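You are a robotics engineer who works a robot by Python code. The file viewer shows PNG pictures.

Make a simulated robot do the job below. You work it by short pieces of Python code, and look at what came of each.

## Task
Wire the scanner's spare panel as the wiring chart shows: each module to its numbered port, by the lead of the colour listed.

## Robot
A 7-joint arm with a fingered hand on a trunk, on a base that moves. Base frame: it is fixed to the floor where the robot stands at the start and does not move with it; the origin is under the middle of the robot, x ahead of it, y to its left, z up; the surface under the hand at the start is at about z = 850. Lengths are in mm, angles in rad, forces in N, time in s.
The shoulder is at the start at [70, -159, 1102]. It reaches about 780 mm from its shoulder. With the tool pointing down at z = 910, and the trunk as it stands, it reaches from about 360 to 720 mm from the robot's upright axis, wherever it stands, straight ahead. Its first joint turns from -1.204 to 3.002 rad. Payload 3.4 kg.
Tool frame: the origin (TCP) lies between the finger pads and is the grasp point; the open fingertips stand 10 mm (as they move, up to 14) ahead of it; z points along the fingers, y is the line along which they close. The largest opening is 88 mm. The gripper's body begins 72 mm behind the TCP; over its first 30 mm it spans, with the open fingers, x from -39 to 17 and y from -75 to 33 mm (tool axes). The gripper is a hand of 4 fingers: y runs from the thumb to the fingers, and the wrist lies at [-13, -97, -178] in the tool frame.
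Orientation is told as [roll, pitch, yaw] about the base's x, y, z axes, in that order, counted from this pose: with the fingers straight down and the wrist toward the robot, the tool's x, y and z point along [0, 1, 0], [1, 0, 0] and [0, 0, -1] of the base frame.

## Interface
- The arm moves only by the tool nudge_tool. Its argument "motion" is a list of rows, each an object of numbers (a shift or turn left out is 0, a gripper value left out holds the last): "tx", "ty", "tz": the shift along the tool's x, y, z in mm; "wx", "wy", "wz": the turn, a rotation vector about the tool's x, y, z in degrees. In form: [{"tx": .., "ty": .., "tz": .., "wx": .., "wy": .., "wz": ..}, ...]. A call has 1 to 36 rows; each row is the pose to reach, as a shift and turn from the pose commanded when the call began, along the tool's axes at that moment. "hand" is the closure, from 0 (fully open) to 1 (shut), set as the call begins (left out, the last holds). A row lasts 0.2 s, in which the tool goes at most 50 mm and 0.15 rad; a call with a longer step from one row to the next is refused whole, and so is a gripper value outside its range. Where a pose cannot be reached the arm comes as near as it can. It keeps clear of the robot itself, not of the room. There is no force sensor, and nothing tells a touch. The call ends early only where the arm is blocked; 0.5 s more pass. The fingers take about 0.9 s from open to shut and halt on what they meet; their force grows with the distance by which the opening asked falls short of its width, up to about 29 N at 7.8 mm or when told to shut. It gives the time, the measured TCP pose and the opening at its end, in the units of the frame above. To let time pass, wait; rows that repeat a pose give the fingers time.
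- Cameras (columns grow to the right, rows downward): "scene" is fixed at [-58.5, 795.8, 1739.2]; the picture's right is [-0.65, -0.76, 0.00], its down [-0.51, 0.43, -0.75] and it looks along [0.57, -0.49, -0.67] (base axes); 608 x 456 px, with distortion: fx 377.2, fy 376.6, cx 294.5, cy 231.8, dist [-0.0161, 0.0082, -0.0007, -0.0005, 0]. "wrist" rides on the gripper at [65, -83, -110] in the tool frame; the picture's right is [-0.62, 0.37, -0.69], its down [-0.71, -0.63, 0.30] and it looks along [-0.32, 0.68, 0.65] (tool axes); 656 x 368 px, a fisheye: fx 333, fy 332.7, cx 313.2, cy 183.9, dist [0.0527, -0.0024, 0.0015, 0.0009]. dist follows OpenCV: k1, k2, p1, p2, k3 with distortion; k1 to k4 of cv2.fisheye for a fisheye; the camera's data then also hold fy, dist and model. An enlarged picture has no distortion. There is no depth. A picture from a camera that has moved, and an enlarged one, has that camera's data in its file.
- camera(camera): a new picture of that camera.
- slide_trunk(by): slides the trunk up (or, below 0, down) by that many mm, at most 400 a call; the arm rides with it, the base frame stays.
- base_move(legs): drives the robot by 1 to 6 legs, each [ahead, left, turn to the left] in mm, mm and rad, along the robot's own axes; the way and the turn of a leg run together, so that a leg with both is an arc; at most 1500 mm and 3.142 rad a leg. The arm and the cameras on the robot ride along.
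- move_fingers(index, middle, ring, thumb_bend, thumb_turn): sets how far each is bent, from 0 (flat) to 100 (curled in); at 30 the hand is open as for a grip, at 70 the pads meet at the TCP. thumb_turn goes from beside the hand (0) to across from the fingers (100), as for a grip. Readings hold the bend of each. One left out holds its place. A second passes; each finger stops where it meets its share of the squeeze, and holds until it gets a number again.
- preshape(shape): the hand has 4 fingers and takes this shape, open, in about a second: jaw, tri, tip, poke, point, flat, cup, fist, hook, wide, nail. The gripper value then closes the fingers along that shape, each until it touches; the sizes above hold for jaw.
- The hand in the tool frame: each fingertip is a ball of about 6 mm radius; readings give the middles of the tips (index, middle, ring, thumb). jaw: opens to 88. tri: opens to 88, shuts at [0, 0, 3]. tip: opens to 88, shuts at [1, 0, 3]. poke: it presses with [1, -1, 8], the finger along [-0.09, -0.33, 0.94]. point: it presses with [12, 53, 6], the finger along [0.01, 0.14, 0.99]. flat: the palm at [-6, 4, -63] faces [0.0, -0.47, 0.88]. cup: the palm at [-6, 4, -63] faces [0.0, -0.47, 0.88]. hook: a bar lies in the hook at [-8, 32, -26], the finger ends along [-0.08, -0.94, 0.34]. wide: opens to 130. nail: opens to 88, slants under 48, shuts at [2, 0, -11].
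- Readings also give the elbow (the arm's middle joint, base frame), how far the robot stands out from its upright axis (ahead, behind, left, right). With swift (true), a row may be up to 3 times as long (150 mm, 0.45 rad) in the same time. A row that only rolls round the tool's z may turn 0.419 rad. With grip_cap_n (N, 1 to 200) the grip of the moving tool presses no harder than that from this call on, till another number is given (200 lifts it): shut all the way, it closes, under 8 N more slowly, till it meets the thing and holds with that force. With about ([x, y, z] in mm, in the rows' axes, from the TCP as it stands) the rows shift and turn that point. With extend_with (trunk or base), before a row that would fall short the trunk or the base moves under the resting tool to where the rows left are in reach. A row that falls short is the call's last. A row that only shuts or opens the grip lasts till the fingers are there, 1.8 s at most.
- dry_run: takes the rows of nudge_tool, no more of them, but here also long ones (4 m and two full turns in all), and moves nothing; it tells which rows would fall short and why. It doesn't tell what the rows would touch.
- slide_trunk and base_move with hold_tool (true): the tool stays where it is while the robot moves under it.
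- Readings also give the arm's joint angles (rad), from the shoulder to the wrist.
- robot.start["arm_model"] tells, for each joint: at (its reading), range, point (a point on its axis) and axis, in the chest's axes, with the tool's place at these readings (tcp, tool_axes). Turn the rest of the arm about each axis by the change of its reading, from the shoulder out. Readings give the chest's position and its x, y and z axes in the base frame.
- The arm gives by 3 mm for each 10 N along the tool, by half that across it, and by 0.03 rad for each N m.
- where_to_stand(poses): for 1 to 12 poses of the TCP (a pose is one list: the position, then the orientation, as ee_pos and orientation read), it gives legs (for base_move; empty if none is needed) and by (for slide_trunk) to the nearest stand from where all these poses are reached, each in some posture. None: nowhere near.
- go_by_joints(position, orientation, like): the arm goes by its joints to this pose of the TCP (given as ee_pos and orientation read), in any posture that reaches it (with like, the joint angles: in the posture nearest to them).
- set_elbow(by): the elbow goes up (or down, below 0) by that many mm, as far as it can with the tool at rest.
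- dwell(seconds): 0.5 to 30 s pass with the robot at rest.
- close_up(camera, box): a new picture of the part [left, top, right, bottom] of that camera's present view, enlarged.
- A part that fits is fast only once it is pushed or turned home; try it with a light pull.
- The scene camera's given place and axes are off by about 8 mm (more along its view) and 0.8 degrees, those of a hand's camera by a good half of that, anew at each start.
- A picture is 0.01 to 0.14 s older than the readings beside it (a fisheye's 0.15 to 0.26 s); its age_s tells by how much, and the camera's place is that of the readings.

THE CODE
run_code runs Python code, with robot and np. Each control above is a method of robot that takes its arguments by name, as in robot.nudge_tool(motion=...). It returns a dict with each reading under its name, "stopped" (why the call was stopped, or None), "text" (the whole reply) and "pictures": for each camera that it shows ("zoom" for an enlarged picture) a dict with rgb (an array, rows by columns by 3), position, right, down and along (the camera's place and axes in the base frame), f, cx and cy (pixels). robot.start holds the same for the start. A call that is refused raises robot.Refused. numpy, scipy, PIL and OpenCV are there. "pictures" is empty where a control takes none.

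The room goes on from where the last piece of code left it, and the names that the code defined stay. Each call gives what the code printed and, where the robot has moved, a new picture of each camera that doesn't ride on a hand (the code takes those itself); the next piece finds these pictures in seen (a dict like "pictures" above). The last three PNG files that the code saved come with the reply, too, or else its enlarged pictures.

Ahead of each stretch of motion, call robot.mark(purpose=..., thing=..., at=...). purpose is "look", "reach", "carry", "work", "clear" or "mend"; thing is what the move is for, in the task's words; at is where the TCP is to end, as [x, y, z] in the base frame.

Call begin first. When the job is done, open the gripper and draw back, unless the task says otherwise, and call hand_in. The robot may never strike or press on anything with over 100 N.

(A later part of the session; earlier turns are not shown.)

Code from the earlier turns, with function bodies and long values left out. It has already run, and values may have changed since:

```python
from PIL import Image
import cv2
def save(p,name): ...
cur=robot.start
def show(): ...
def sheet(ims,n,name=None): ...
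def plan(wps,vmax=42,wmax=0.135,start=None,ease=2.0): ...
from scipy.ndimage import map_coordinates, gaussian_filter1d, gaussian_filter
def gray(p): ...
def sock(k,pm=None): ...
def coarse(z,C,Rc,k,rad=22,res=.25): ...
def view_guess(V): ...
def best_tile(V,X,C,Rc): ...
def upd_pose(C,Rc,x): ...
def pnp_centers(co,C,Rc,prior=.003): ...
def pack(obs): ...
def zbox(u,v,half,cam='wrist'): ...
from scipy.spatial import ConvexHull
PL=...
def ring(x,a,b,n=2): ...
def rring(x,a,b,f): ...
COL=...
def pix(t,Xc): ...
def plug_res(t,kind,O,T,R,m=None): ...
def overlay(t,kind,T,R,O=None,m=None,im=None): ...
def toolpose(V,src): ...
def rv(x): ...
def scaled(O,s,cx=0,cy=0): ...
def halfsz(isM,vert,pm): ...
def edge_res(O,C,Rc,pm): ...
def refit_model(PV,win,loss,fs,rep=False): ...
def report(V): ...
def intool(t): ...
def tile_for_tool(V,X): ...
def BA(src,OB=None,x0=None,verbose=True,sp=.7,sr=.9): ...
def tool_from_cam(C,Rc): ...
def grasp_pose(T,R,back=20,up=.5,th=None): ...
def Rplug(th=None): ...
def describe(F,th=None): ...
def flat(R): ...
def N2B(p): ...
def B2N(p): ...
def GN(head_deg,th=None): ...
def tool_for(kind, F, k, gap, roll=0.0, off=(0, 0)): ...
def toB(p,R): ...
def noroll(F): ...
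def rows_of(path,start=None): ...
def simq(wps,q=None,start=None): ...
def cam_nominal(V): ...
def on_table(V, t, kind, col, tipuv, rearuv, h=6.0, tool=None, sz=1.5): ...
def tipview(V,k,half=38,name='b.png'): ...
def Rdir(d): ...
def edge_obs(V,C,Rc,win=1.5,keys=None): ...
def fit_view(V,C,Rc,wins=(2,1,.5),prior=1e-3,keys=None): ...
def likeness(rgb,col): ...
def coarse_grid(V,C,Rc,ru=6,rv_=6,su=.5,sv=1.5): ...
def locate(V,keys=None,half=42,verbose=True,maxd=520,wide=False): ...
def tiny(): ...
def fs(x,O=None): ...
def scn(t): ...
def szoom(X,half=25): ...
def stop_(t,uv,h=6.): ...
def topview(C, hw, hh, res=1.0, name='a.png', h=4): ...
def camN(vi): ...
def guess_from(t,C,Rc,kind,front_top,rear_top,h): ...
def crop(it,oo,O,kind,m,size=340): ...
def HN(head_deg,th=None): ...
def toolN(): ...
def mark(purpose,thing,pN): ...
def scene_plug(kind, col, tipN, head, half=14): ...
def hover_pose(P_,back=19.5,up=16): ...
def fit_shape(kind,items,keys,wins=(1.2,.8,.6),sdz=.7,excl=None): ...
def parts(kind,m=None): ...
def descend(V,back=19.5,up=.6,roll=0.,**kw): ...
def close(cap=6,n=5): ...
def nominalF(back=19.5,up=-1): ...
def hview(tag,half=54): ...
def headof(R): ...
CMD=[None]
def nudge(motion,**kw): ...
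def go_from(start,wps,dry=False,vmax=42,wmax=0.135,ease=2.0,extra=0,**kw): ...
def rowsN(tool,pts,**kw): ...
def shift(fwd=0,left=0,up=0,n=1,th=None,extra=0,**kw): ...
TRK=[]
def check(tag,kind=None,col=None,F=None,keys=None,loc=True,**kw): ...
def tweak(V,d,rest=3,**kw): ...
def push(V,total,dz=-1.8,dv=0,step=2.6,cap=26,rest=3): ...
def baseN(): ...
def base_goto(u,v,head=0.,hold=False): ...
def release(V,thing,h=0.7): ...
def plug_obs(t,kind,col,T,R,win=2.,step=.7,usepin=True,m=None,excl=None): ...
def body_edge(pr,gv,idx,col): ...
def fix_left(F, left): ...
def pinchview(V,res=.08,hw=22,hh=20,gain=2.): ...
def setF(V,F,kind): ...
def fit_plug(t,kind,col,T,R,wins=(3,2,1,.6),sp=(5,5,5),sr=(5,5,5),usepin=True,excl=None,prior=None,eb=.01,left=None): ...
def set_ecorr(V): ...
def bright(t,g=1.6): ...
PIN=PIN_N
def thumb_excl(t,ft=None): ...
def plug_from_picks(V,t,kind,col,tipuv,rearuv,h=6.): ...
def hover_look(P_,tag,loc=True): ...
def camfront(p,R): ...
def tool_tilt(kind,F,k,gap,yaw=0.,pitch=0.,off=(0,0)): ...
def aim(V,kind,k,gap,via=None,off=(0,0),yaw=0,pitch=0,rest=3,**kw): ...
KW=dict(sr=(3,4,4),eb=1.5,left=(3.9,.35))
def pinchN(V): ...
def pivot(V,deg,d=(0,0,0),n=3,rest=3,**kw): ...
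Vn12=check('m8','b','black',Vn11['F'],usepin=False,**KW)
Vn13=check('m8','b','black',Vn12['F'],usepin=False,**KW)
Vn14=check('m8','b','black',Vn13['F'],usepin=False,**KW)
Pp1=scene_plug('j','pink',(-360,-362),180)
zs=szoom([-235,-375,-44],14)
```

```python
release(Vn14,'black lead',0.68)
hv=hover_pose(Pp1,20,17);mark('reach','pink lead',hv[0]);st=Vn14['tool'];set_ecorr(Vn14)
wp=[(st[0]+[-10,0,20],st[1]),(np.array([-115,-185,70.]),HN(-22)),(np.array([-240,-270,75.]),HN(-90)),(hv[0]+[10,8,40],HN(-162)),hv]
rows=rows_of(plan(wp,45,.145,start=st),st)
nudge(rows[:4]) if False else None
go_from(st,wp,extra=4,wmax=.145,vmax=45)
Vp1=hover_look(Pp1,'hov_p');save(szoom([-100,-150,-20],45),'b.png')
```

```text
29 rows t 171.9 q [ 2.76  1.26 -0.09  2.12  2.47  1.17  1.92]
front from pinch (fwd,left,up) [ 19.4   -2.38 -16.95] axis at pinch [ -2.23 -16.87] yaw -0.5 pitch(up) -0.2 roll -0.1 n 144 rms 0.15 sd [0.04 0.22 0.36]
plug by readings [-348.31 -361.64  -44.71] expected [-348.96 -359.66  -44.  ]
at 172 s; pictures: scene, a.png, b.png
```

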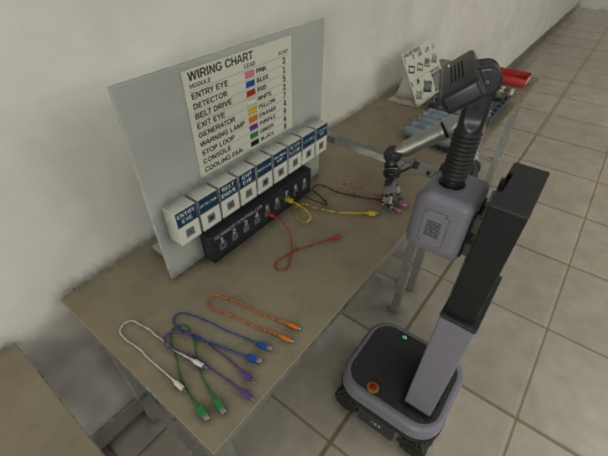

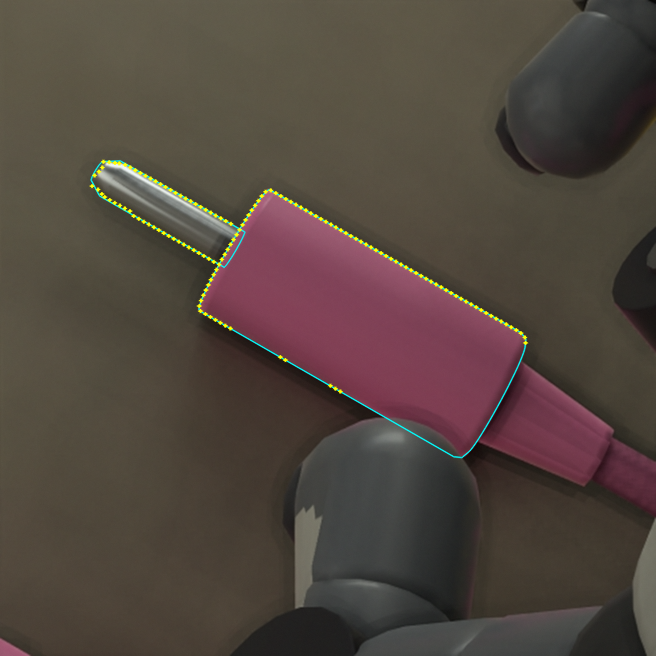

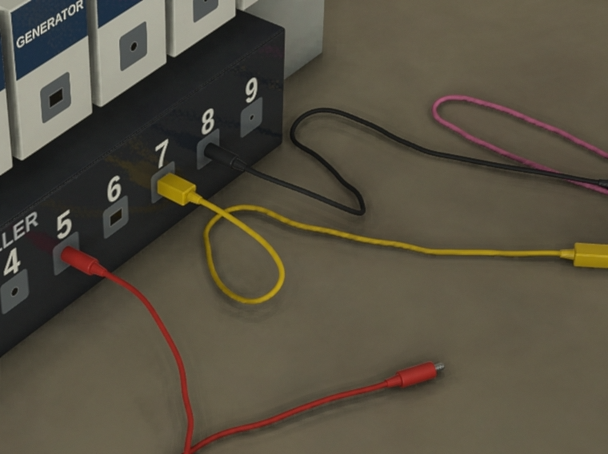

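```python
def grasp(V,kind,col,back=20,up=-1.0,h=0.785,cap=6):
    descend(V,back=back,up=up,hand=h,extra=1);close(cap,4)
    KW=dict(sr=(2,6,6),eb=1.5 if col in('black','white') else .3)
    V2=check('grip',kind,col,nominalF(back,-.5),loc=False,wins=(4,3,2,1,.6),**KW);print('gap',cur['finger_gap'],cur['fingertips'][0],cur['fingertips'][3],'read-cmd',toolN()[0]-CMD[0][0]);return V2
Vp2=grasp(Vp1,'j','pink')
```

```text
5 rows t 173.2 q [ 2.64  1.27 -0.02  2.09  2.45  1.13  1.9 ]
front from pinch (fwd,left,up) [20.92  2.35 -0.91] axis at pinch [ 1.39 -0.68] yaw 2.6 pitch(up) -0.6 roll 0.0 n 133 rms 0.23 sd [0.05 0.21 0.32]
gap 7.9 [3.1, 8.4, -11.0] [2.8, -12.6, -12.3] read-cmd [ 0.76 -2.38  0.79]
at 175 s; pictures: scene, a.png
```

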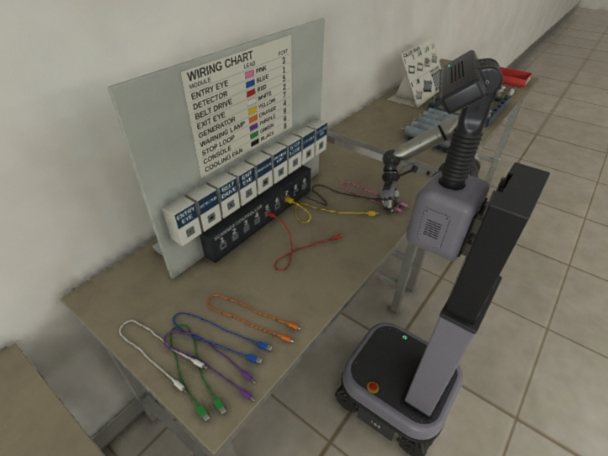

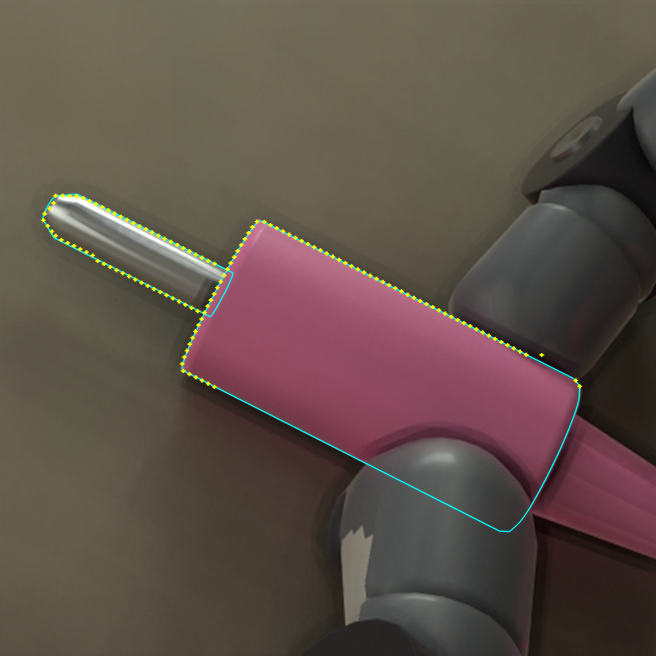

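```python
Fp=Vp2['F'];mark('carry','pink lead',tool_tilt('j',Fp,'p3',-14)[0]);st=toolN()
wp=[(st[0]+[0,0,22],st[1]),(np.array([-305,-430,15.]),HN(212)),(np.array([-250,-490,70.]),HN(250)),(np.array([-235,-470,140.]),HN(285))]
go_from(st,wp,wmax=.145,vmax=42,grip_cap_n=10,extra=1)
def held(kind,col,F,tag='held',**kw):
    KW=dict(sr=(3,8,8),eb=1.5 if col in('black','white') else .3);KW.update(kw)
    return check(tag,kind,col,F,loc=False,**KW)
Vp3=held('j','pink',Fp);save(szoom([-180,-360,-10],60),'b.png')
```

```text
17 rows t 178.8 q [2.78 0.64 0.28 1.98 2.12 1.86 0.48]
front from pinch (fwd,left,up) [21.48  2.37  0.37] axis at pinch [ 1.41 -1.32] yaw 2.6 pitch(up) 4.5 roll 0.0 n 146 rms 0.14 sd [0.03 0.18 0.27]
at 179 s; pictures: scene, a.png, b.png
```

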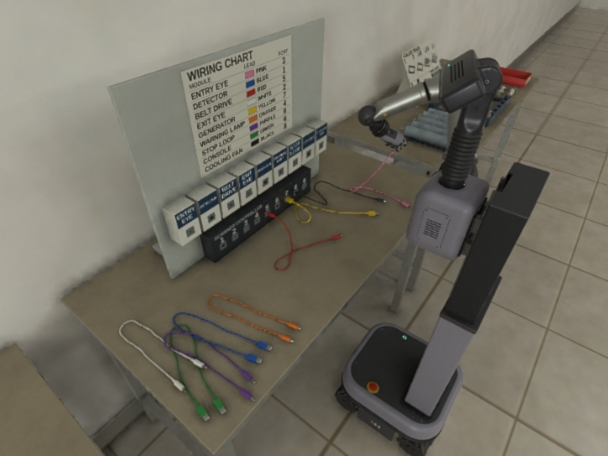

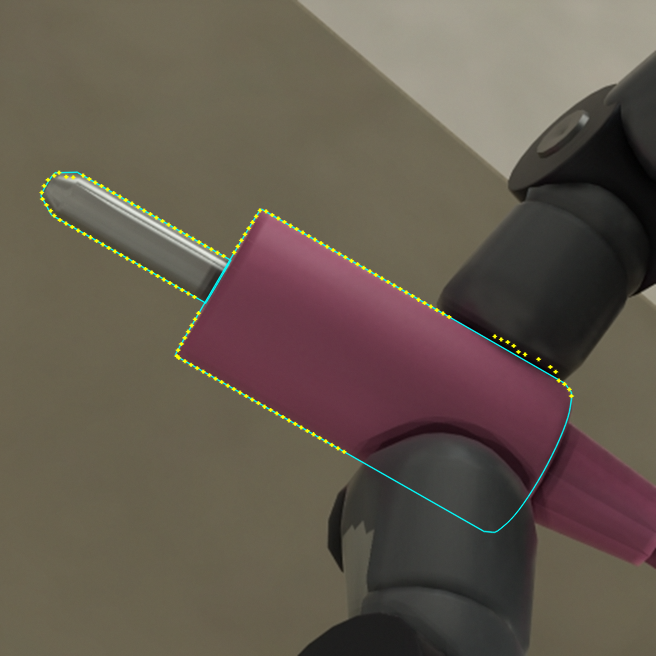

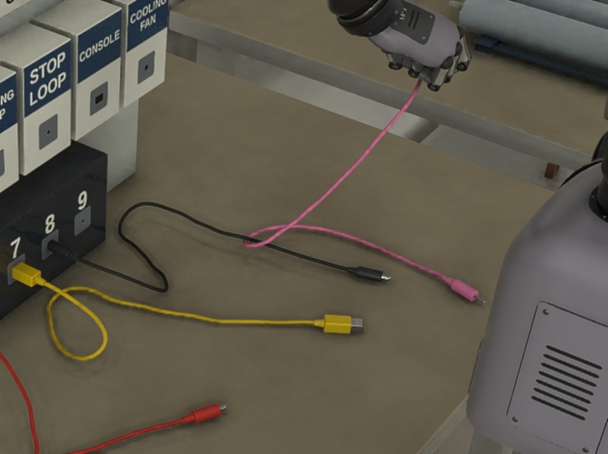

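```python
base_goto(-600,280)
Vp4=held('j','pink',Vp3['F']);save(szoom([-180,-220,-10],75),'b.png')
```

```text
base (array([-600.14,  275.42]), np.float64(0.019934321556619367)) tool [-247.1   -44.96  138.99]
front from pinch (fwd,left,up) [21.4   2.74  0.91] axis at pinch [ 1.1  -1.76] yaw 4.4 pitch(up) 7.1 roll -0.2 n 140 rms 0.11 sd [0.05 0.22 0.33]
at 182 s; pictures: scene, a.png, b.png
```

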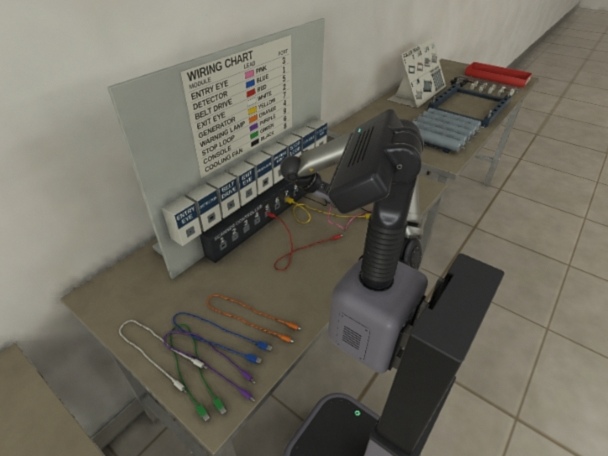

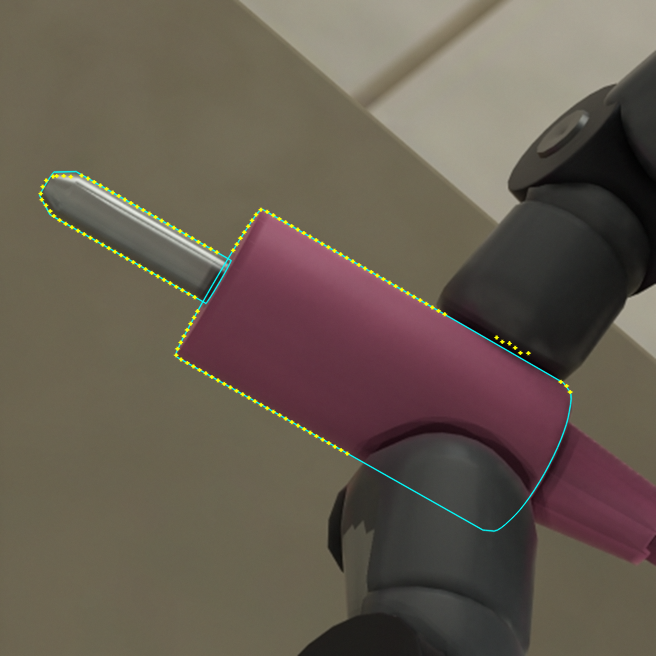

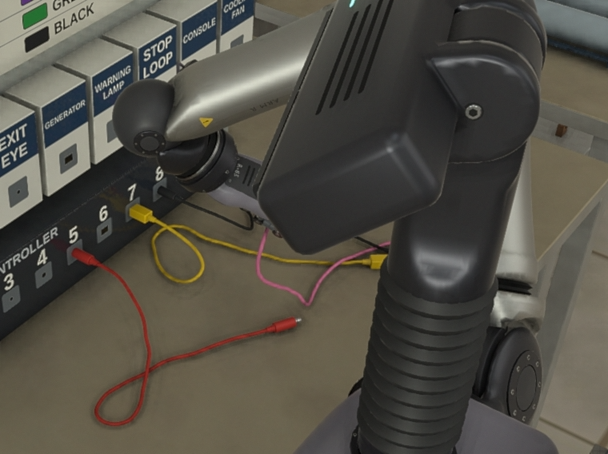

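```python
def plug_obs(t,kind,col,T,R,win=2.,step=.7,usepin=True,m=None,excl=None):
    P_=parts(kind,m); rgb=np.asarray(t['rgb']).astype(np.float32); H,Wd=rgb.shape[:2]; sc=t['f']/T[2]; obs=[];mm=(m or PL[kind])
    uvs=[pix(t,p@R.T+T) for p in P_]; hs=[ConvexHull(u).vertices for u in uvs]
    L=mm['L'];cp=-R.T@T;behind=cp[0]<0
    rel=np.vstack([ring(-L,4.8,4.8),ring(-L-12,3.4,3.4)]); ur=pix(t,rel@R.T+T); polys=[uvs[0][hs[0]].astype(np.float32),uvs[1][hs[1]].astype(np.float32),ur[ConvexHull(ur).vertices].astype(np.float32)]
    def search(q,n,e,isbody):
        wp_=max(win*sc*(1 if isbody else .6),2.5); ss=np.arange(-wp_-4,wp_+4.01,.25)
        U=q+ss[:,None,None]*n+np.linspace(-1,1,5)[None,:,None]*e*min(3,.22*sc)
        if U.min()<1 or U[...,0].max()>Wd-2 or U[...,1].max()>H-2: return None
        pr=np.stack([map_coordinates(rgb[...,c],[U[...,1],U[...,0]],order=1).mean(1) for c in range(3)],1)
        gv=gaussian_filter1d(pr,3.2,axis=0,order=1)*4; gm=np.linalg.norm(gv,axis=1); idx=np.arange(16,len(ss)-16)
        if isbody: gm,ok=body_edge(pr,gv,idx,col);scv=gm[idx]*ok
        else: scv=gm[idx]*(gm[idx]>2.5)
        scv=scv*((gm[idx]>=gm[idx-1])&(gm[idx]>=gm[idx+1]))
        if scv.max()<=0: return None
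        jj=idx[np.argmax(scv)] if isbody else idx[scv>max(.25*scv.max(),2.49)][-1]
        dj=.5*(gm[jj-1]-gm[jj+1])/(gm[jj-1]-2*gm[jj]+gm[jj+1]-1e-9)
        return q+(ss[jj]+dj*.25)*n
    for pi in ((0,1) if usepin else (0,)):
        u=uvs[pi];h=hs[pi];cen=u[h].mean(0);acc=0
        for i,j in zip(h,np.roll(h,-1)):
            e=u[j]-u[i];ln=np.linalg.norm(e)
            if ln<1e-6: continue
            n=np.array([e[1],-e[0]])/ln
            if n@(u[i]-cen)<0:n=-n
            while acc<ln:
                a=acc/ln;acc+=step*sc;q=u[i]+a*e;xq=P_[pi][i,0]*(1-a)+P_[pi][j,0]*a
                if pi==1 and (xq>mm['l']-mm['c']-.3 and kind=='u' or (usepin is not True and xq>usepin)): continue
                ins=[cv2.pointPolygonTest(polys[o],(float(q[0]),float(q[1])),True)>-.4*sc for o in range(3)]
                if pi==0 and (ins[2] or (ins[1] and (not behind or col=='black'))): continue
                if pi==1 and ins[0]: continue
                if excl is not None and excl(q,pi): continue
                o=search(q,n,e/ln,pi==0)
                if o is not None: obs.append((pi,i,j,a,*n,*o))
            acc-=ln
    if not behind and col!='black' and win<1.5 and sc>5:
        nb=12 if kind=='u' else 48;B=P_[1][:nb];cd=cp[1:]/np.linalg.norm(cp[1:]);pd=np.array([-cd[1],cd[0]])
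        near=[i for i in np.argsort(B[:,1:]@pd) if B[i,1:]@cd>(.55*mm['r'] if kind!='u' else -.5)]
        n=pix(t,(T+R[:,0])[None])[0]-pix(t,T[None])[0];n/=np.linalg.norm(n);e=np.array([-n[1],n[0]])
        for i,j in zip(near[:-1],near[1:]):
            ln=np.linalg.norm(uvs[1][j]-uvs[1][i])
            for a in (np.arange(.5*sc,ln-.4*sc,step*sc)/ln if kind=='u' else [0.]):
                o=search(uvs[1][i]*(1-a)+uvs[1][j]*a,n,e,True)
                if o is not None: obs.append((1,i,j,a,*n,*o))
    return np.array(obs).reshape(-1,8)
def body_edge(pr,gv,idx,col):
    if col=='black':
        rb=pr[:,0]-pr[:,2];sm=pr.sum(1);ch=gaussian_filter1d(rb,3)/sm;gm=np.maximum(gaussian_filter1d(rb,4,order=1)*4,0)
        ok=(ch[idx-13]<.04)&(ch[idx+14]-ch[idx-13]>.025)&(sm[idx-13]<300)
        ok|=(sm[idx+12]>1.15*sm[idx-12])&(sm[idx-12]<170)&(ch[idx+14]>.055)
        gl=np.linalg.norm(gv,axis=1);return gm*2+gl*.4,ok
    if col=='white':
        lum=pr[:,2];gm=np.maximum(-gv[:,2],0);inn=lum[idx-12];out=lum[idx+12];return gm,(inn>out*1.2)&(inn>45)
    c=np.array(COL[col],float);tb=np.array([104,100,90.]);c-=(c@tb)/(tb@tb)*tb;ref=c@np.array(COL[col],float)/np.linalg.norm(c)/sum(COL[col]);c/=np.linalg.norm(c)
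    s=pr@c;lk=s/(pr.sum(1)+1)/ref
    ok=(lk[idx-12]>.45)&(s[idx+13]<.62*s[idx-12])&(s[idx-12]-s[idx+13]>5)
    return np.maximum(-(gv@c),0),ok
for V in (Vp3,Vp4):
    for F0 in (Vp3['F'],Vp4['F']):
        F=fit_plug(V['h'],'j','pink',F0['T'],F0['R'],excl=thumb_excl(V['h']),sr=(3,5,5),eb=.3,wins=(2,1,.6,.6));describe(F)
Fp=F;Image.fromarray(F['im']).save('a.png')
for pt in (3,5): print(camfront(*tool_tilt('j',Fp,'p3',-2,2.5,pt)))
```

```text
front from pinch (fwd,left,up) [21.41  2.57  0.67] axis at pinch [ 1.23 -1.59] yaw 3.6 pitch(up) 6.0 roll -0.1 n 168 rms 0.09 sd [0.02 0.18 0.27]
front from pinch (fwd,left,up) [21.41  2.57  0.68] axis at pinch [ 1.24 -1.59] yaw 3.6 pitch(up) 6.0 roll -0.1 n 168 rms 0.09 sd [0.03 0.18 0.27]
front from pinch (fwd,left,up) [21.41  2.73  0.9 ] axis at pinch [ 1.12 -1.74] yaw 4.3 pitch(up) 7.0 roll -0.2 n 167 rms 0.09 sd [0.02 0.21 0.31]
front from pinch (fwd,left,up) [21.41  2.73  0.91] axis at pinch [ 1.12 -1.74] yaw 4.3 pitch(up) 7.0 roll -0.2 n 167 rms 0.09 sd [0.03 0.21 0.31]
-1.642828581216555
-6.128001966345443
at 182 s; pictures: a.png
```

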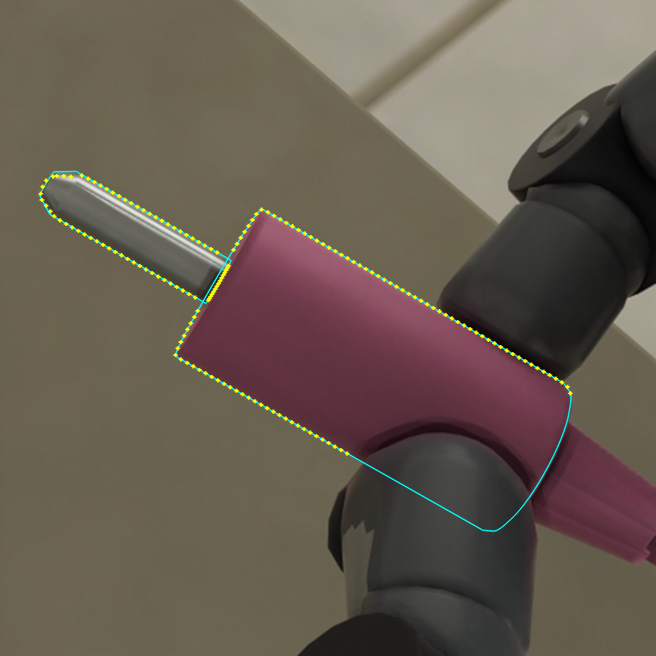

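```python
st=toolN();end=tool_tilt('j',Fp,'p3',9,3,6)
go_from(st,[(np.array([-170,50,70.]),HN(325)),(end[0]+[-35,-5,10],end[1]),end],extra=4,vmax=40,wmax=.14)
KW=dict(sr=(3,6,6),eb=.3)
Vp5=check('pre3','j','pink',Fp,**KW);print(camfront(*Vp5['tool']));save(szoom([-180,-150,-10],80),'b.png')
```

```text
17 rows t 185.2 q [ 2.17  0.29  0.54  1.76  1.42  1.22 -0.04]
panel n 143 rms 0.46  tool [-41.27 107.54 -14.22] true-cmd [-0.61  2.51 -1.33] [-0.2  -0.04 -0.05] ee-true [0.56 2.19 1.5 ]
front from pinch (fwd,left,up) [21.34  3.09 -0.35] axis at pinch [ 1.2  -1.73] yaw 5.0 pitch(up) 3.7 roll -0.2 n 169 rms 0.14 sd [0.03 0.18 0.28]
 -> p3 tip [-9.66  3.07 -3.38] front [-23.41   2.18  -4.02] yaw,pitch [3.72 2.66] roll 0.1 gap 6.3
-20.627279304090152
at 186 s; pictures: scene, a.png, b.png
```

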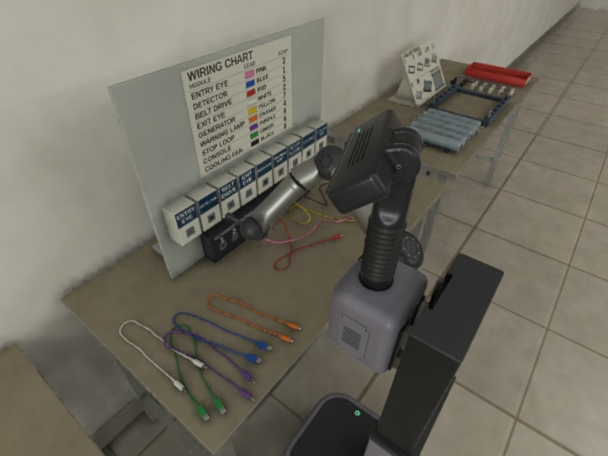

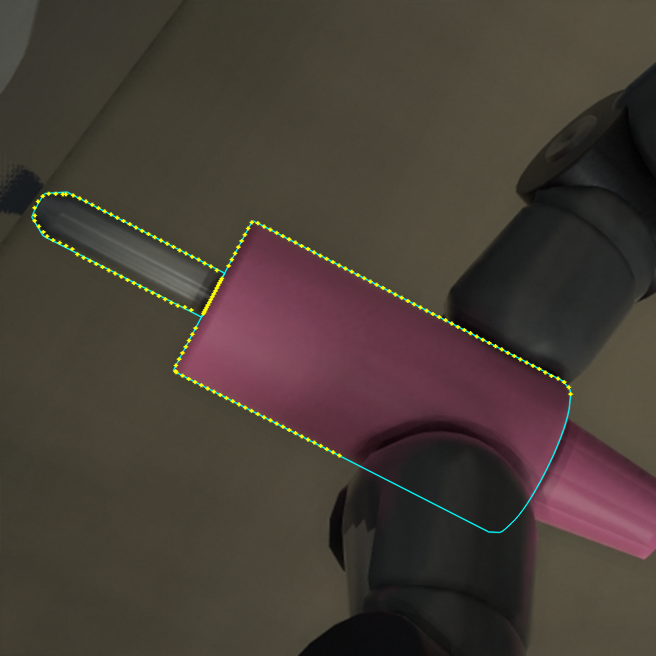

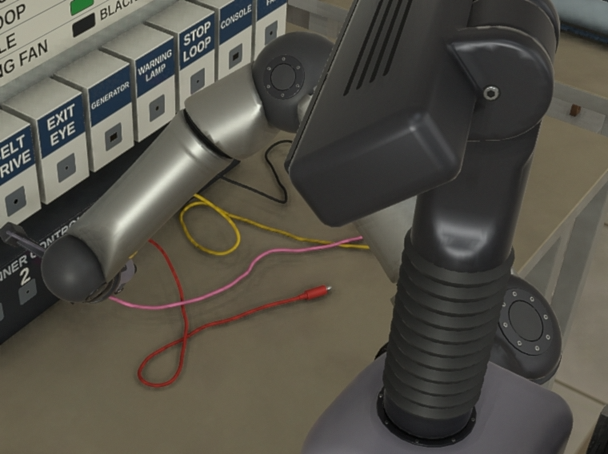

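```python
def choose_tilt(kind,F,k):
    if k[0]=='m': return 0.,0.
    for s in (0,1,2,3,4,5,6,7):
        y,pt=min(.6*s,3),s
        if camfront(*tool_tilt(kind,F,k,-2.5,y,pt))<-3: break
    return y,pt
def lineup(V,kind,col,k,KW,bias=(.3,.35),tilt=None,tol=.45):
    y,pt=tilt or choose_tilt(kind,V['F'],k);print('tilt',y,pt)
    aim(V,kind,k,2.4,via=5.5,off=bias,yaw=y,pitch=pt,vmax=3.5)
    V=check('m',kind,col,V['F'],**KW)
    for i in range(2):
        e=V['tip']-sock(k)-[0,*bias]
        if not V['ok'] or V['F']['n']<60: print('UNSURE');return V,False
        if np.hypot(e[1],e[2])<tol+.15*i+(.25 if e[0]<-1.8 else 0): return V,True
        tweak(V,[np.clip(-1.3-e[0],-1,.8),-e[1]*.9,-e[2]*.9]);V=check('m',kind,col,V['F'],**KW)
    e=V['tip']-sock(k)-[0,*bias];return V,np.hypot(e[1],e[2])<.7
def feed(V,kind,col,k,KW,bias=(.3,.35),depth=3.2,cap=14):
    e=V['tip']-sock(k)-[0,*bias];g=-e[0];c=np.array([0,-e[1],-e[2]]);tot=g+depth
    pts=[c+[g*.45,0,0],c+[g+.4,0,0],c+[(g+.4+tot)/2,0,-.1],c+[tot,0,-.2]]
    rowsN(V['tool'],pts+[pts[-1]]*3,grip_cap_n=cap)
    V=check('in',kind,col,V['F'],usepin=PL[kind]['l']-5,**KW);print('pinch',pinchN(V)-sock(k),'camfront %.1f'%camfront(*V['tool']));return V
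mark('work','pink lead',tool_tilt('j',Fp,'p3',-14)[0])
Vp6,ok=lineup(Vp5,'j','pink','p3',KW)
if ok: Vp7=feed(Vp6,'j','pink','p3',KW)
```

```text
tilt 1.2 2
7 rows t 187.8 q [ 2.16  0.28  0.55  1.7   1.48  1.25 -0.09]
panel n 141 rms 0.22  tool [-33.7  105.33  -9.37] true-cmd [-0.06  1.69 -0.57] [0.12 0.17 0.01] ee-true [0.97 1.39 2.05]
front from pinch (fwd,left,up) [21.29  3.21 -1.22] axis at pinch [ 1.21 -1.93] yaw 5.4 pitch(up) 1.9 roll -0.2 n 162 rms 0.17 sd [0.03 0.17 0.26]
 -> p3 tip [-1.87 -0.34 -0.3 ] front [-15.66  -0.72  -0.31] yaw,pitch [1.6  0.02] roll 0.4 gap 6.3
panel n 143 rms 0.28  tool [-32.73 105.88  -8.51] true-cmd [ 0.35  1.67 -0.29] [0.06 0.18 0.03] ee-true [1.24 1.52 1.49]
front from pinch (fwd,left,up) [21.3   3.24 -1.27] axis at pinch [ 1.22 -1.95] yaw 5.4 pitch(up) 1.8 roll -0.2 n 161 rms 0.16 sd [0.03 0.19 0.29]
 -> p3 tip [-0.88  0.28  0.49] front [-14.68  -0.12   0.5 ] yaw,pitch [ 1.66 -0.05] roll 0.4 gap 6.3
panel n 136 rms 0.25  tool [-28.58 105.88  -9.  ] true-cmd [ 0.42  1.65 -0.46] [0.01 0.12 0.05] ee-true [1.72 1.79 1.68]
front from pinch (fwd,left,up) [21.12  2.81 -1.51] axis at pinch [ 1.03 -1.75] yaw 4.8 pitch(up) 0.6 roll -0.2 n 136 rms 0.17 sd [0.05 0.25 0.39]
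 -> p3 tip [ 3.05 -0.26 -0.5 ] front [-10.75  -0.53  -0.22] yaw,pitch [ 1.11 -1.19] roll 0.3 gap 5.7
pinch [-32.    -0.94   0.22] camfront -2.3
at 191 s; pictures: scene, a.png
```

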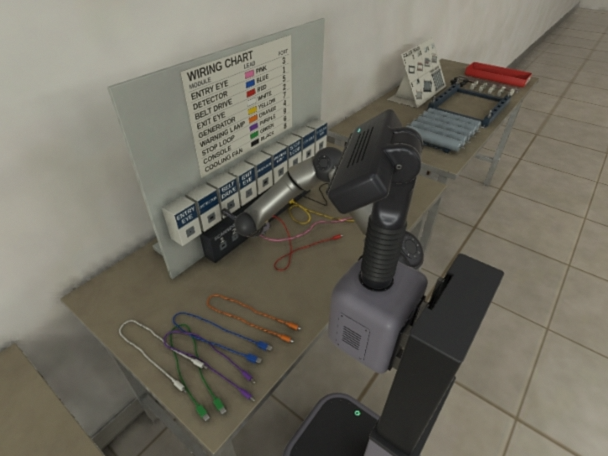

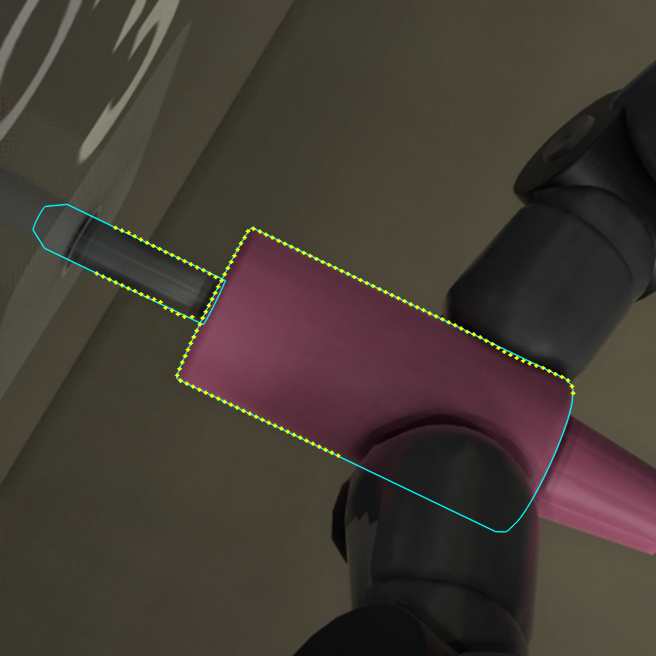

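```python
def drive(V,kind,k,over,deg=None,dz=-1.0,cap=200,tgt=(0,0),step=2.6):
    p,R=V['tool'];c=pinchN(V);cl=R.T@(c-p);rem=-(V['front']-sock(k))[0];tot=rem+over
    if deg is None: deg=max(0,(camfront(p,R)+rem+3+4)/1.9) if k[0]=='p' else 0.
    lat=np.array([0,tgt[0]-(c-sock(k))[1],tgt[1]-(c-sock(k))[2]]);path=[];n0=3 if deg>2 else 1;f0=1.2 if deg>2 else 1.5
    for i in range(1,n0+1):
        R2=R@rv([0,np.radians(deg)*i/n0,0]);path.append((c+(lat+[f0,0,0])*i/n0-R2@cl,R2))
    n=int(np.ceil((tot-f0)/step))
    for i in range(1,n+1):
        s=f0+(tot-f0)*i/n;path.append((c+lat+[s,0,dz*min(1,s/max(tot-3,4))]-R2@cl,R2))
    rows=rows_of(path,(p,R));rows+=[rows[-1]]*3;nudge(rows,grip_cap_n=cap);print('pivot %.1f'%deg,'push %.1f'%tot)
    Rp=np.eye(3) ;fw=(V['F']['T']-PIN)@V['F']['R'][:,0]
    return dict(T=cl+R2.T@np.array([fw-1.5,0,0]),R=R2.T@Rp)
Fg=drive(Vp7,'j','p3',3.5,tgt=(0,0),dz=-.8)
Vp8=check('in','j','pink',Fg,usepin=False,**KW);print('pinch',pinchN(Vp8)-sock('p3'),'camfront %.1f'%camfront(*Vp8['tool']))
```

```text
pivot 8.1 push 14.2
panel n 156 rms 0.13  tool [-17.94 106.51  -9.06] true-cmd [-4.45  1.44 -0.12] [ 0.08 -0.12 -0.03] ee-true [1.16 1.21 0.94]
front from pinch (fwd,left,up) [18.35  2.16 -3.83] axis at pinch [ 0.5  -2.15] yaw 5.2 pitch(up) -5.2 roll 0.2 n 96 rms 0.17 sd [0.05 0.26 0.4 ]
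 -> p3 tip [ 9.7   0.01 -0.11] front [-4.09 -0.31 -0.42] yaw,pitch [1.35 1.27] roll 0.0 gap 3.8
pinch [-22.83  -0.76  -0.84] camfront -11.0
at 194 s; pictures: scene, a.png
```

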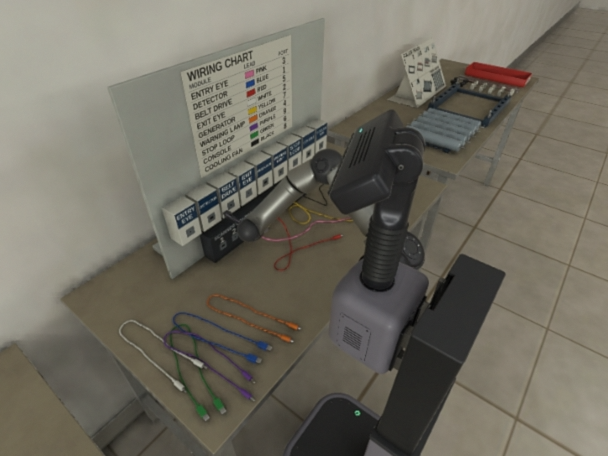

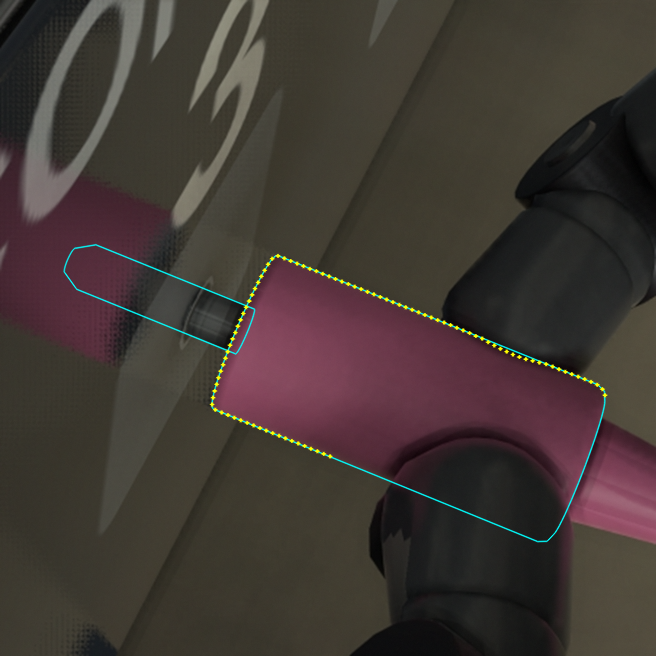

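```python
def seat(V,kind,col,k,KW,defl0):
    # press until flush; defl0 = true-cmd along u when unloaded
    for i in range(3):
        rem=-(V['front']-sock(k))[0]
        if rem<.45: break
        c=pinchN(V)-sock(k);d=rem+1.6;lat=np.array([0,np.clip(-c[1],-1,1)*.7,np.clip(-c[2],-1,1)*.5-.1*d]);n=int(np.ceil(d/2.4))
        pts=[lat*min(1,2*j/n)+[d*j/n,0,0] for j in range(1,n+1)];rowsN(V['tool'],pts+[pts[-1]]*3,grip_cap_n=200)
        V=check('in',kind,col,V['F'],usepin=False,**KW)
    rem=-(V['front']-sock(k))[0]
    if rem>=.45 or not V['ok']: print('NOT HOME');return V,False
    e=V['tool'][0]-CMD[0][0]-defl0;b=e+[-2.0,0,0];n=3
    pts=[b*j/n for j in range(1,n+1)];rowsN(V['tool'],pts+[pts[-1]]*3)
    V=check('pull',kind,col,V['F'],usepin=False,**KW);rem=-(V['front']-sock(k))[0];print('after pull: gap to face %.2f'%rem)
    return V,rem<.6
Vp9,ok=seat(Vp8,'j','pink','p3',KW,Vp6['tool'][0]-TRK[-3][1][0]);print(ok)
```

```text
panel n 138 rms 0.22  tool [-13.5  107.04  -8.76] true-cmd [-5.7   1.45  0.35] [ 0.19 -0.16 -0.12] ee-true [ 0.7   1.86 -0.26]
front from pinch (fwd,left,up) [17.84  1.84 -3.91] axis at pinch [ 0.32 -2.28] yaw 4.9 pitch(up) -5.2 roll 0.1 n 96 rms 0.21 sd [0.05 0.26 0.4 ]
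 -> p3 tip [13.63  0.12  0.08] front [-0.17 -0.1  -0.24] yaw,pitch [0.95 1.34] roll 0.2 gap 3.7
panel n 138 rms 0.23  tool [-14.95 107.21  -9.46] true-cmd [ 0.9   1.85 -1.02] [ 0.01 -0.    0.01] ee-true [0.92 1.62 2.34]
front from pinch (fwd,left,up) [19.38  1.58 -4.05] axis at pinch [ 0.48 -2.34] yaw 3.3 pitch(up) -5.0 roll 0.0 n 97 rms 0.12 sd [0.05 0.27 0.41]
 -> p3 tip [13.72 -0.37 -0.63] front [-0.08 -0.24 -0.96] yaw,pitch [-0.54  1.35] roll 0.0 gap 2.4
after pull: gap to face 0.08
True
at 197 s; pictures: scene, a.png
```

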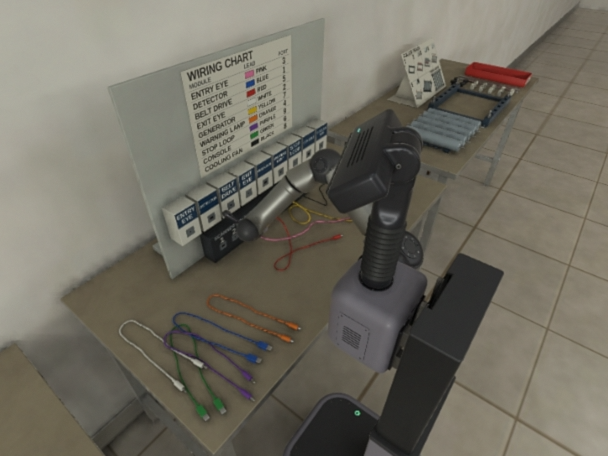

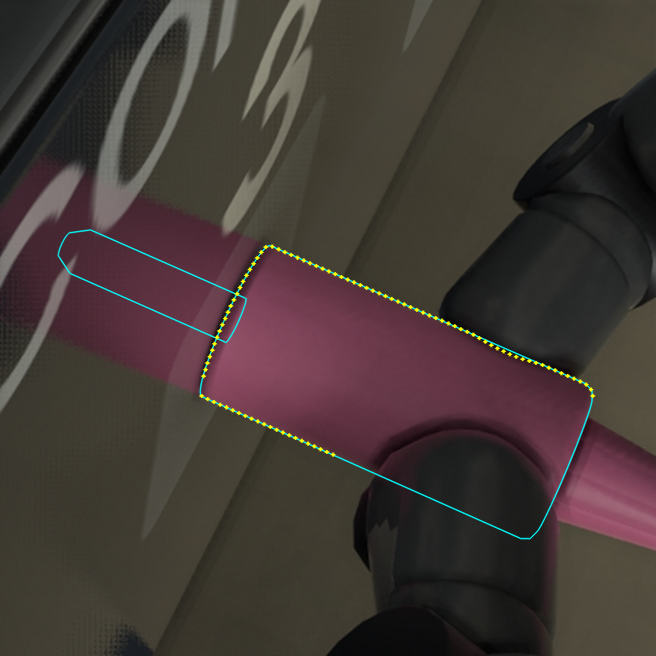

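```python
a=bright(szoom([-140,495,-46],17),1.3);b=bright(szoom([-230,540,-46],17),1.3);sheet([a,b],2,'a.png')
topview([-200,430],230,240,.7,'b.png',h=3)
```

```text
at 197 s; pictures: a.png, b.png
```

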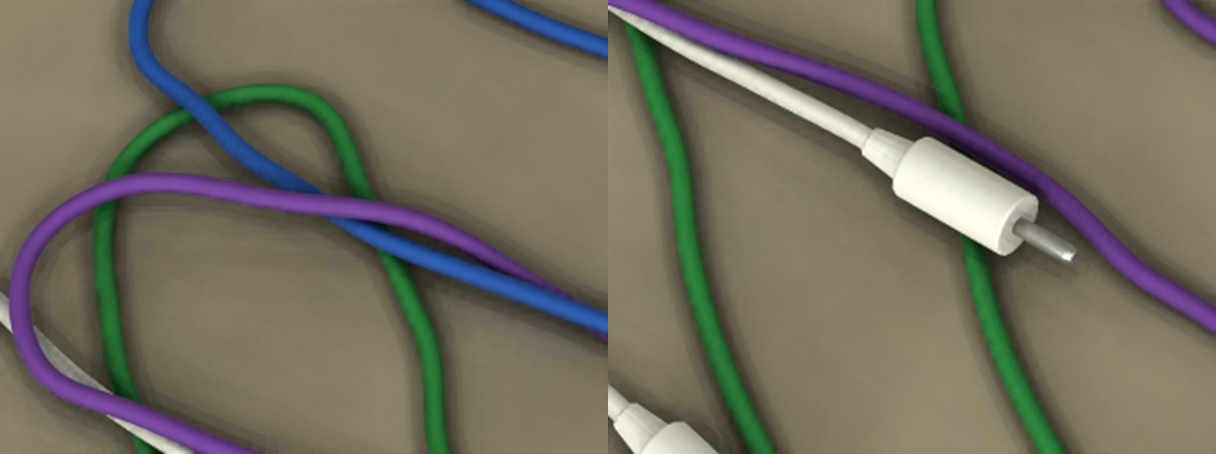

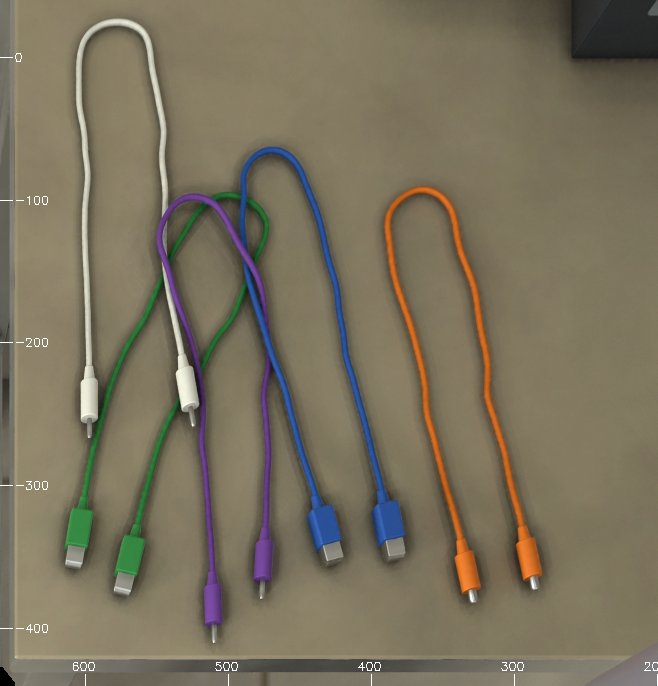

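```python
import inspect
print(Vp9['tool']); print(toolN())
tiny()
```

```text
save (p, name)
least_squares (fun, x0, jac='2-point', bounds=(-inf, inf), method='trf', ftol=1e-08, xtol=1e-08, gtol=1e-08, x_scale=None, loss='linear', f_scale=1.0, diff_step=None, tr_solver=None, tr_options=None, jac_sparsity=None, max_nfev=None, verbose=0, args=(), kwargs=None, callback=None, workers=None)
ray (p, u, v)
proj (p, X)
tri (rays)
onz (r, z)
zoom (cam, box)
Rof (o)
rodr (a, t)
fk (q, full=False)
Rz (a)
ik (p, R, q, iters=60, center=0.1)
Rgrip (head, th)
oriof (R)
sols (p, R, n=30)
P2B (p)
B2P (p)
upd (r)
pose ()
show ()
base_to (u, v, head=np.float64(0.2007128639793479), hold=False)
mosaic (scale=4)
view (tag, tiles=True)
zoom_at (X, W, half=45, cam='wrist')
rectify (p, C, e1, e2, hw, hh, res)
sockzooms (V, half=45)
sheet (ims, n, name=None)
plan (wps, vmax=42, wmax=0.135, start=None, ease=2.0)
rows_of (path, start=None)
go (wps, dry=False, vmax=42, wmax=0.135, ease=2.0, **kw)
G (head_deg, th=None)
map_coordinates (input, coordinates, output=None, order=3, mode='constant', cval=0.0, prefilter=True)
gaussian_filter1d (input, sigma, axis=-1, order=0, output=None, mode='reflect', cval=0.0, truncate=4.0, *, radius=None)
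gaussian_filter (input, sigma, order=0, output=None, mode='reflect', cval=0.0, truncate=4.0, *, radius=None, axes=None)
camR (p)
withpose (p, C, Rc)
gray (p)
sock (k, pm=None)
coarse (z, C, Rc, k, rad=22, res=0.25)
view_guess (V)
best_tile (V, X, C, Rc)
upd_pose (C, Rc, x)
pnp_centers (co, C, Rc, prior=0.003)
edge_obs (V, C, Rc, win=1.5, keys=None)
pack (obs)
edge_res (O, C, Rc, pm)
fit_view (V, C, Rc, wins=(2, 1, 0.5), prior=0.001, keys=None)
zbox (u, v, half, cam='wrist')
ring (x, a, b, n=2)
rring (x, a, b, f)
parts (kind, m=None)
likeness (rgb, col)
pix (t, Xc)
plug_obs (t, kind, col, T, R, win=2.0, step=0.7, usepin=True, m=None, excl=None)
plug_res (t, kind, O, T, R, m=None)
overlay (t, kind, T, R, O=None, m=None, im=None)
toolpose (V, src)
rv (x)
BA (src, OB=None, x0=None, verbose=True, sp=0.7, sr=0.9)
scaled (O, s, cx=0, cy=0)
halfsz (isM, vert, pm)
refit_model (PV, win, loss, fs, rep=False)
report (V)
intool (t)
tile_for_tool (V, X)
tool_from_cam (C, Rc)
go_from (start, wps, dry=False, vmax=42, wmax=0.135, ease=2.0, extra=0, **kw)
grasp_pose (T, R, back=20, up=0.5, th=None)
hview (tag, half=54)
fit_plug (t, kind, col, T, R, wins=(3, 2, 1, 0.6), sp=(5, 5, 5), sr=(5, 5, 5), usepin=True, excl=None, prior=None, eb=0.01, left=None)
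Rplug (th=None)
describe (F, th=None)
shift (fwd=0, left=0, up=0, n=1, th=None, extra=0, **kw)
fit_shape (kind, items, keys, wins=(1.2, 0.8, 0.6), sdz=0.7, excl=None)
flat (R)
N2B (p)
B2N (p)
GN (head_deg, th=None)
tool_for (kind, F, k, gap, roll=0.0, off=(0, 0))
toB (p, R)
noroll (F)
simq (wps, q=None, start=None)
cam_nominal (V)
locate (V, keys=None, half=42, verbose=True, maxd=520, wide=False)
on_table (V, t, kind, col, tipuv, rearuv, h=6.0, tool=None, sz=1.5)
check (tag, kind=None, col=None, F=None, keys=None, loc=True, **kw)
thumb_excl (t, ft=None)
tipview (V, k, half=38, name='b.png')
rowsN (tool, pts, **kw)
Rdir (d)
coarse_grid (V, C, Rc, ru=6, rv_=6, su=0.5, sv=1.5)
aim (V, kind, k, gap, via=None, off=(0, 0), yaw=0, pitch=0, rest=3, **kw)
pivot (V, deg, d=(0, 0, 0), n=3, rest=3, **kw)
tiny ()
fs (x, O=None)
scn (t)
szoom (X, half=25)
stop_ (t, uv, h=6.0)
topview (C, hw, hh, res=1.0, name='a.png', h=4)
camN (vi)
guess_from (t, C, Rc, kind, front_top, rear_top, h)
crop (it, oo, O, kind, m, size=340)
HN (head_deg, th=None)
toolN ()
set_ecorr (V)
mark (purpose, thing, pN)
scene_plug (kind, col, tipN, head, half=14)
hover_pose (P_, back=19.5, up=16)
hover_look (P_, tag, loc=True)
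descend (V, back=19.5, up=0.6, roll=0.0, **kw)
close (cap=6, n=5)
nominalF (back=19.5, up=-1)
headof (R)
_nudge (**given)
nudge (motion, **kw)
tweak (V, d, rest=3, **kw)
push (V, total, dz=-1.8, dv=0, step=2.6, cap=26, rest=3)
baseN ()
base_goto (u, v, head=0.0, hold=False)
body_edge (pr, gv, idx, col)
fix_left (F, left)
pinchview (V, res=0.08, hw=22, hh=20, gain=2.0)
setF (V, F, kind)
bright (t, g=1.6)
plug_from_picks (V, t, kind, col, tipuv, rearuv, h=6.0)
camfront (p, R)
tool_tilt (kind, F, k, gap, yaw=0.0, pitch=0.0, off=(0, 0))
pinchN (V)
grasp (V, kind, col, back=20, up=-1.0, h=0.785, cap=6)
held (kind, col, F, tag='held', **kw)
choose_tilt (kind, F, k)
lineup (V, kind, col, k, KW, bias=(0.3, 0.35), tilt=None, tol=0.45)
feed (V, kind, col, k, KW, bias=(0.3, 0.35), depth=3.2, cap=14)
drive (V, kind, k, over, deg=None, dz=-1.0, cap=200, tgt=(0, 0), step=2.6)
seat (V, kind, col, k, KW, defl0)
(array([-14.95, 107.21,  -9.46]), array([[ 0.81, -0.07,  0.58],
       [-0.06, -1.  , -0.03],
       [ 0.58, -0.01, -0.82]]))
(array([-15.42, 107.3 ,  -8.01]), array([[ 0.81, -0.07,  0.58],
       [-0.06, -1.  , -0.03],
       [ 0.58, -0.01, -0.82]]))
at 197 s; pictures: a.png
```

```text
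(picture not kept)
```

```python
tiny()
```

```text
at 197 s; pictures: a.png
```

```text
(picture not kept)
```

```python
tiny()
```

```text
at 197 s; pictures: a.png
```

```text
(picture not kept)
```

```python
tiny()
```

```text
at 197 s; pictures: a.png
```

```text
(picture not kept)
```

```python
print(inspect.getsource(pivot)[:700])
S=robot.camera(camera='scene')['pictures']['scene']
Image.fromarray(np.asarray(S['rgb']).astype(np.uint8)).resize((1216,912),Image.LANCZOS).save('b.png')
topview([-210,330],330,230,.6,'a.png',h=3)
show()
```

```text
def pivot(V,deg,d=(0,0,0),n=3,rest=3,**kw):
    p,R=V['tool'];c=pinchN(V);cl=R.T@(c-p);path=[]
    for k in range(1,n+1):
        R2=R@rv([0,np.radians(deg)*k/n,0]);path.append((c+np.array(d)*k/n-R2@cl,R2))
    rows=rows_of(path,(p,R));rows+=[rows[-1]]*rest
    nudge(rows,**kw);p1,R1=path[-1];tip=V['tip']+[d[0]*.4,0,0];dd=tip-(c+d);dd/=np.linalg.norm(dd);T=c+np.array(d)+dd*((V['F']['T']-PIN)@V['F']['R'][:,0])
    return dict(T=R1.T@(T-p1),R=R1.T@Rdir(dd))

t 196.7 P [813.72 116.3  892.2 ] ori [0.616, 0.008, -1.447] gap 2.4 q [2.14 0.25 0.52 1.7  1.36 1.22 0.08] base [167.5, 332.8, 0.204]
at 197 s; pictures: b.png, a.png
```

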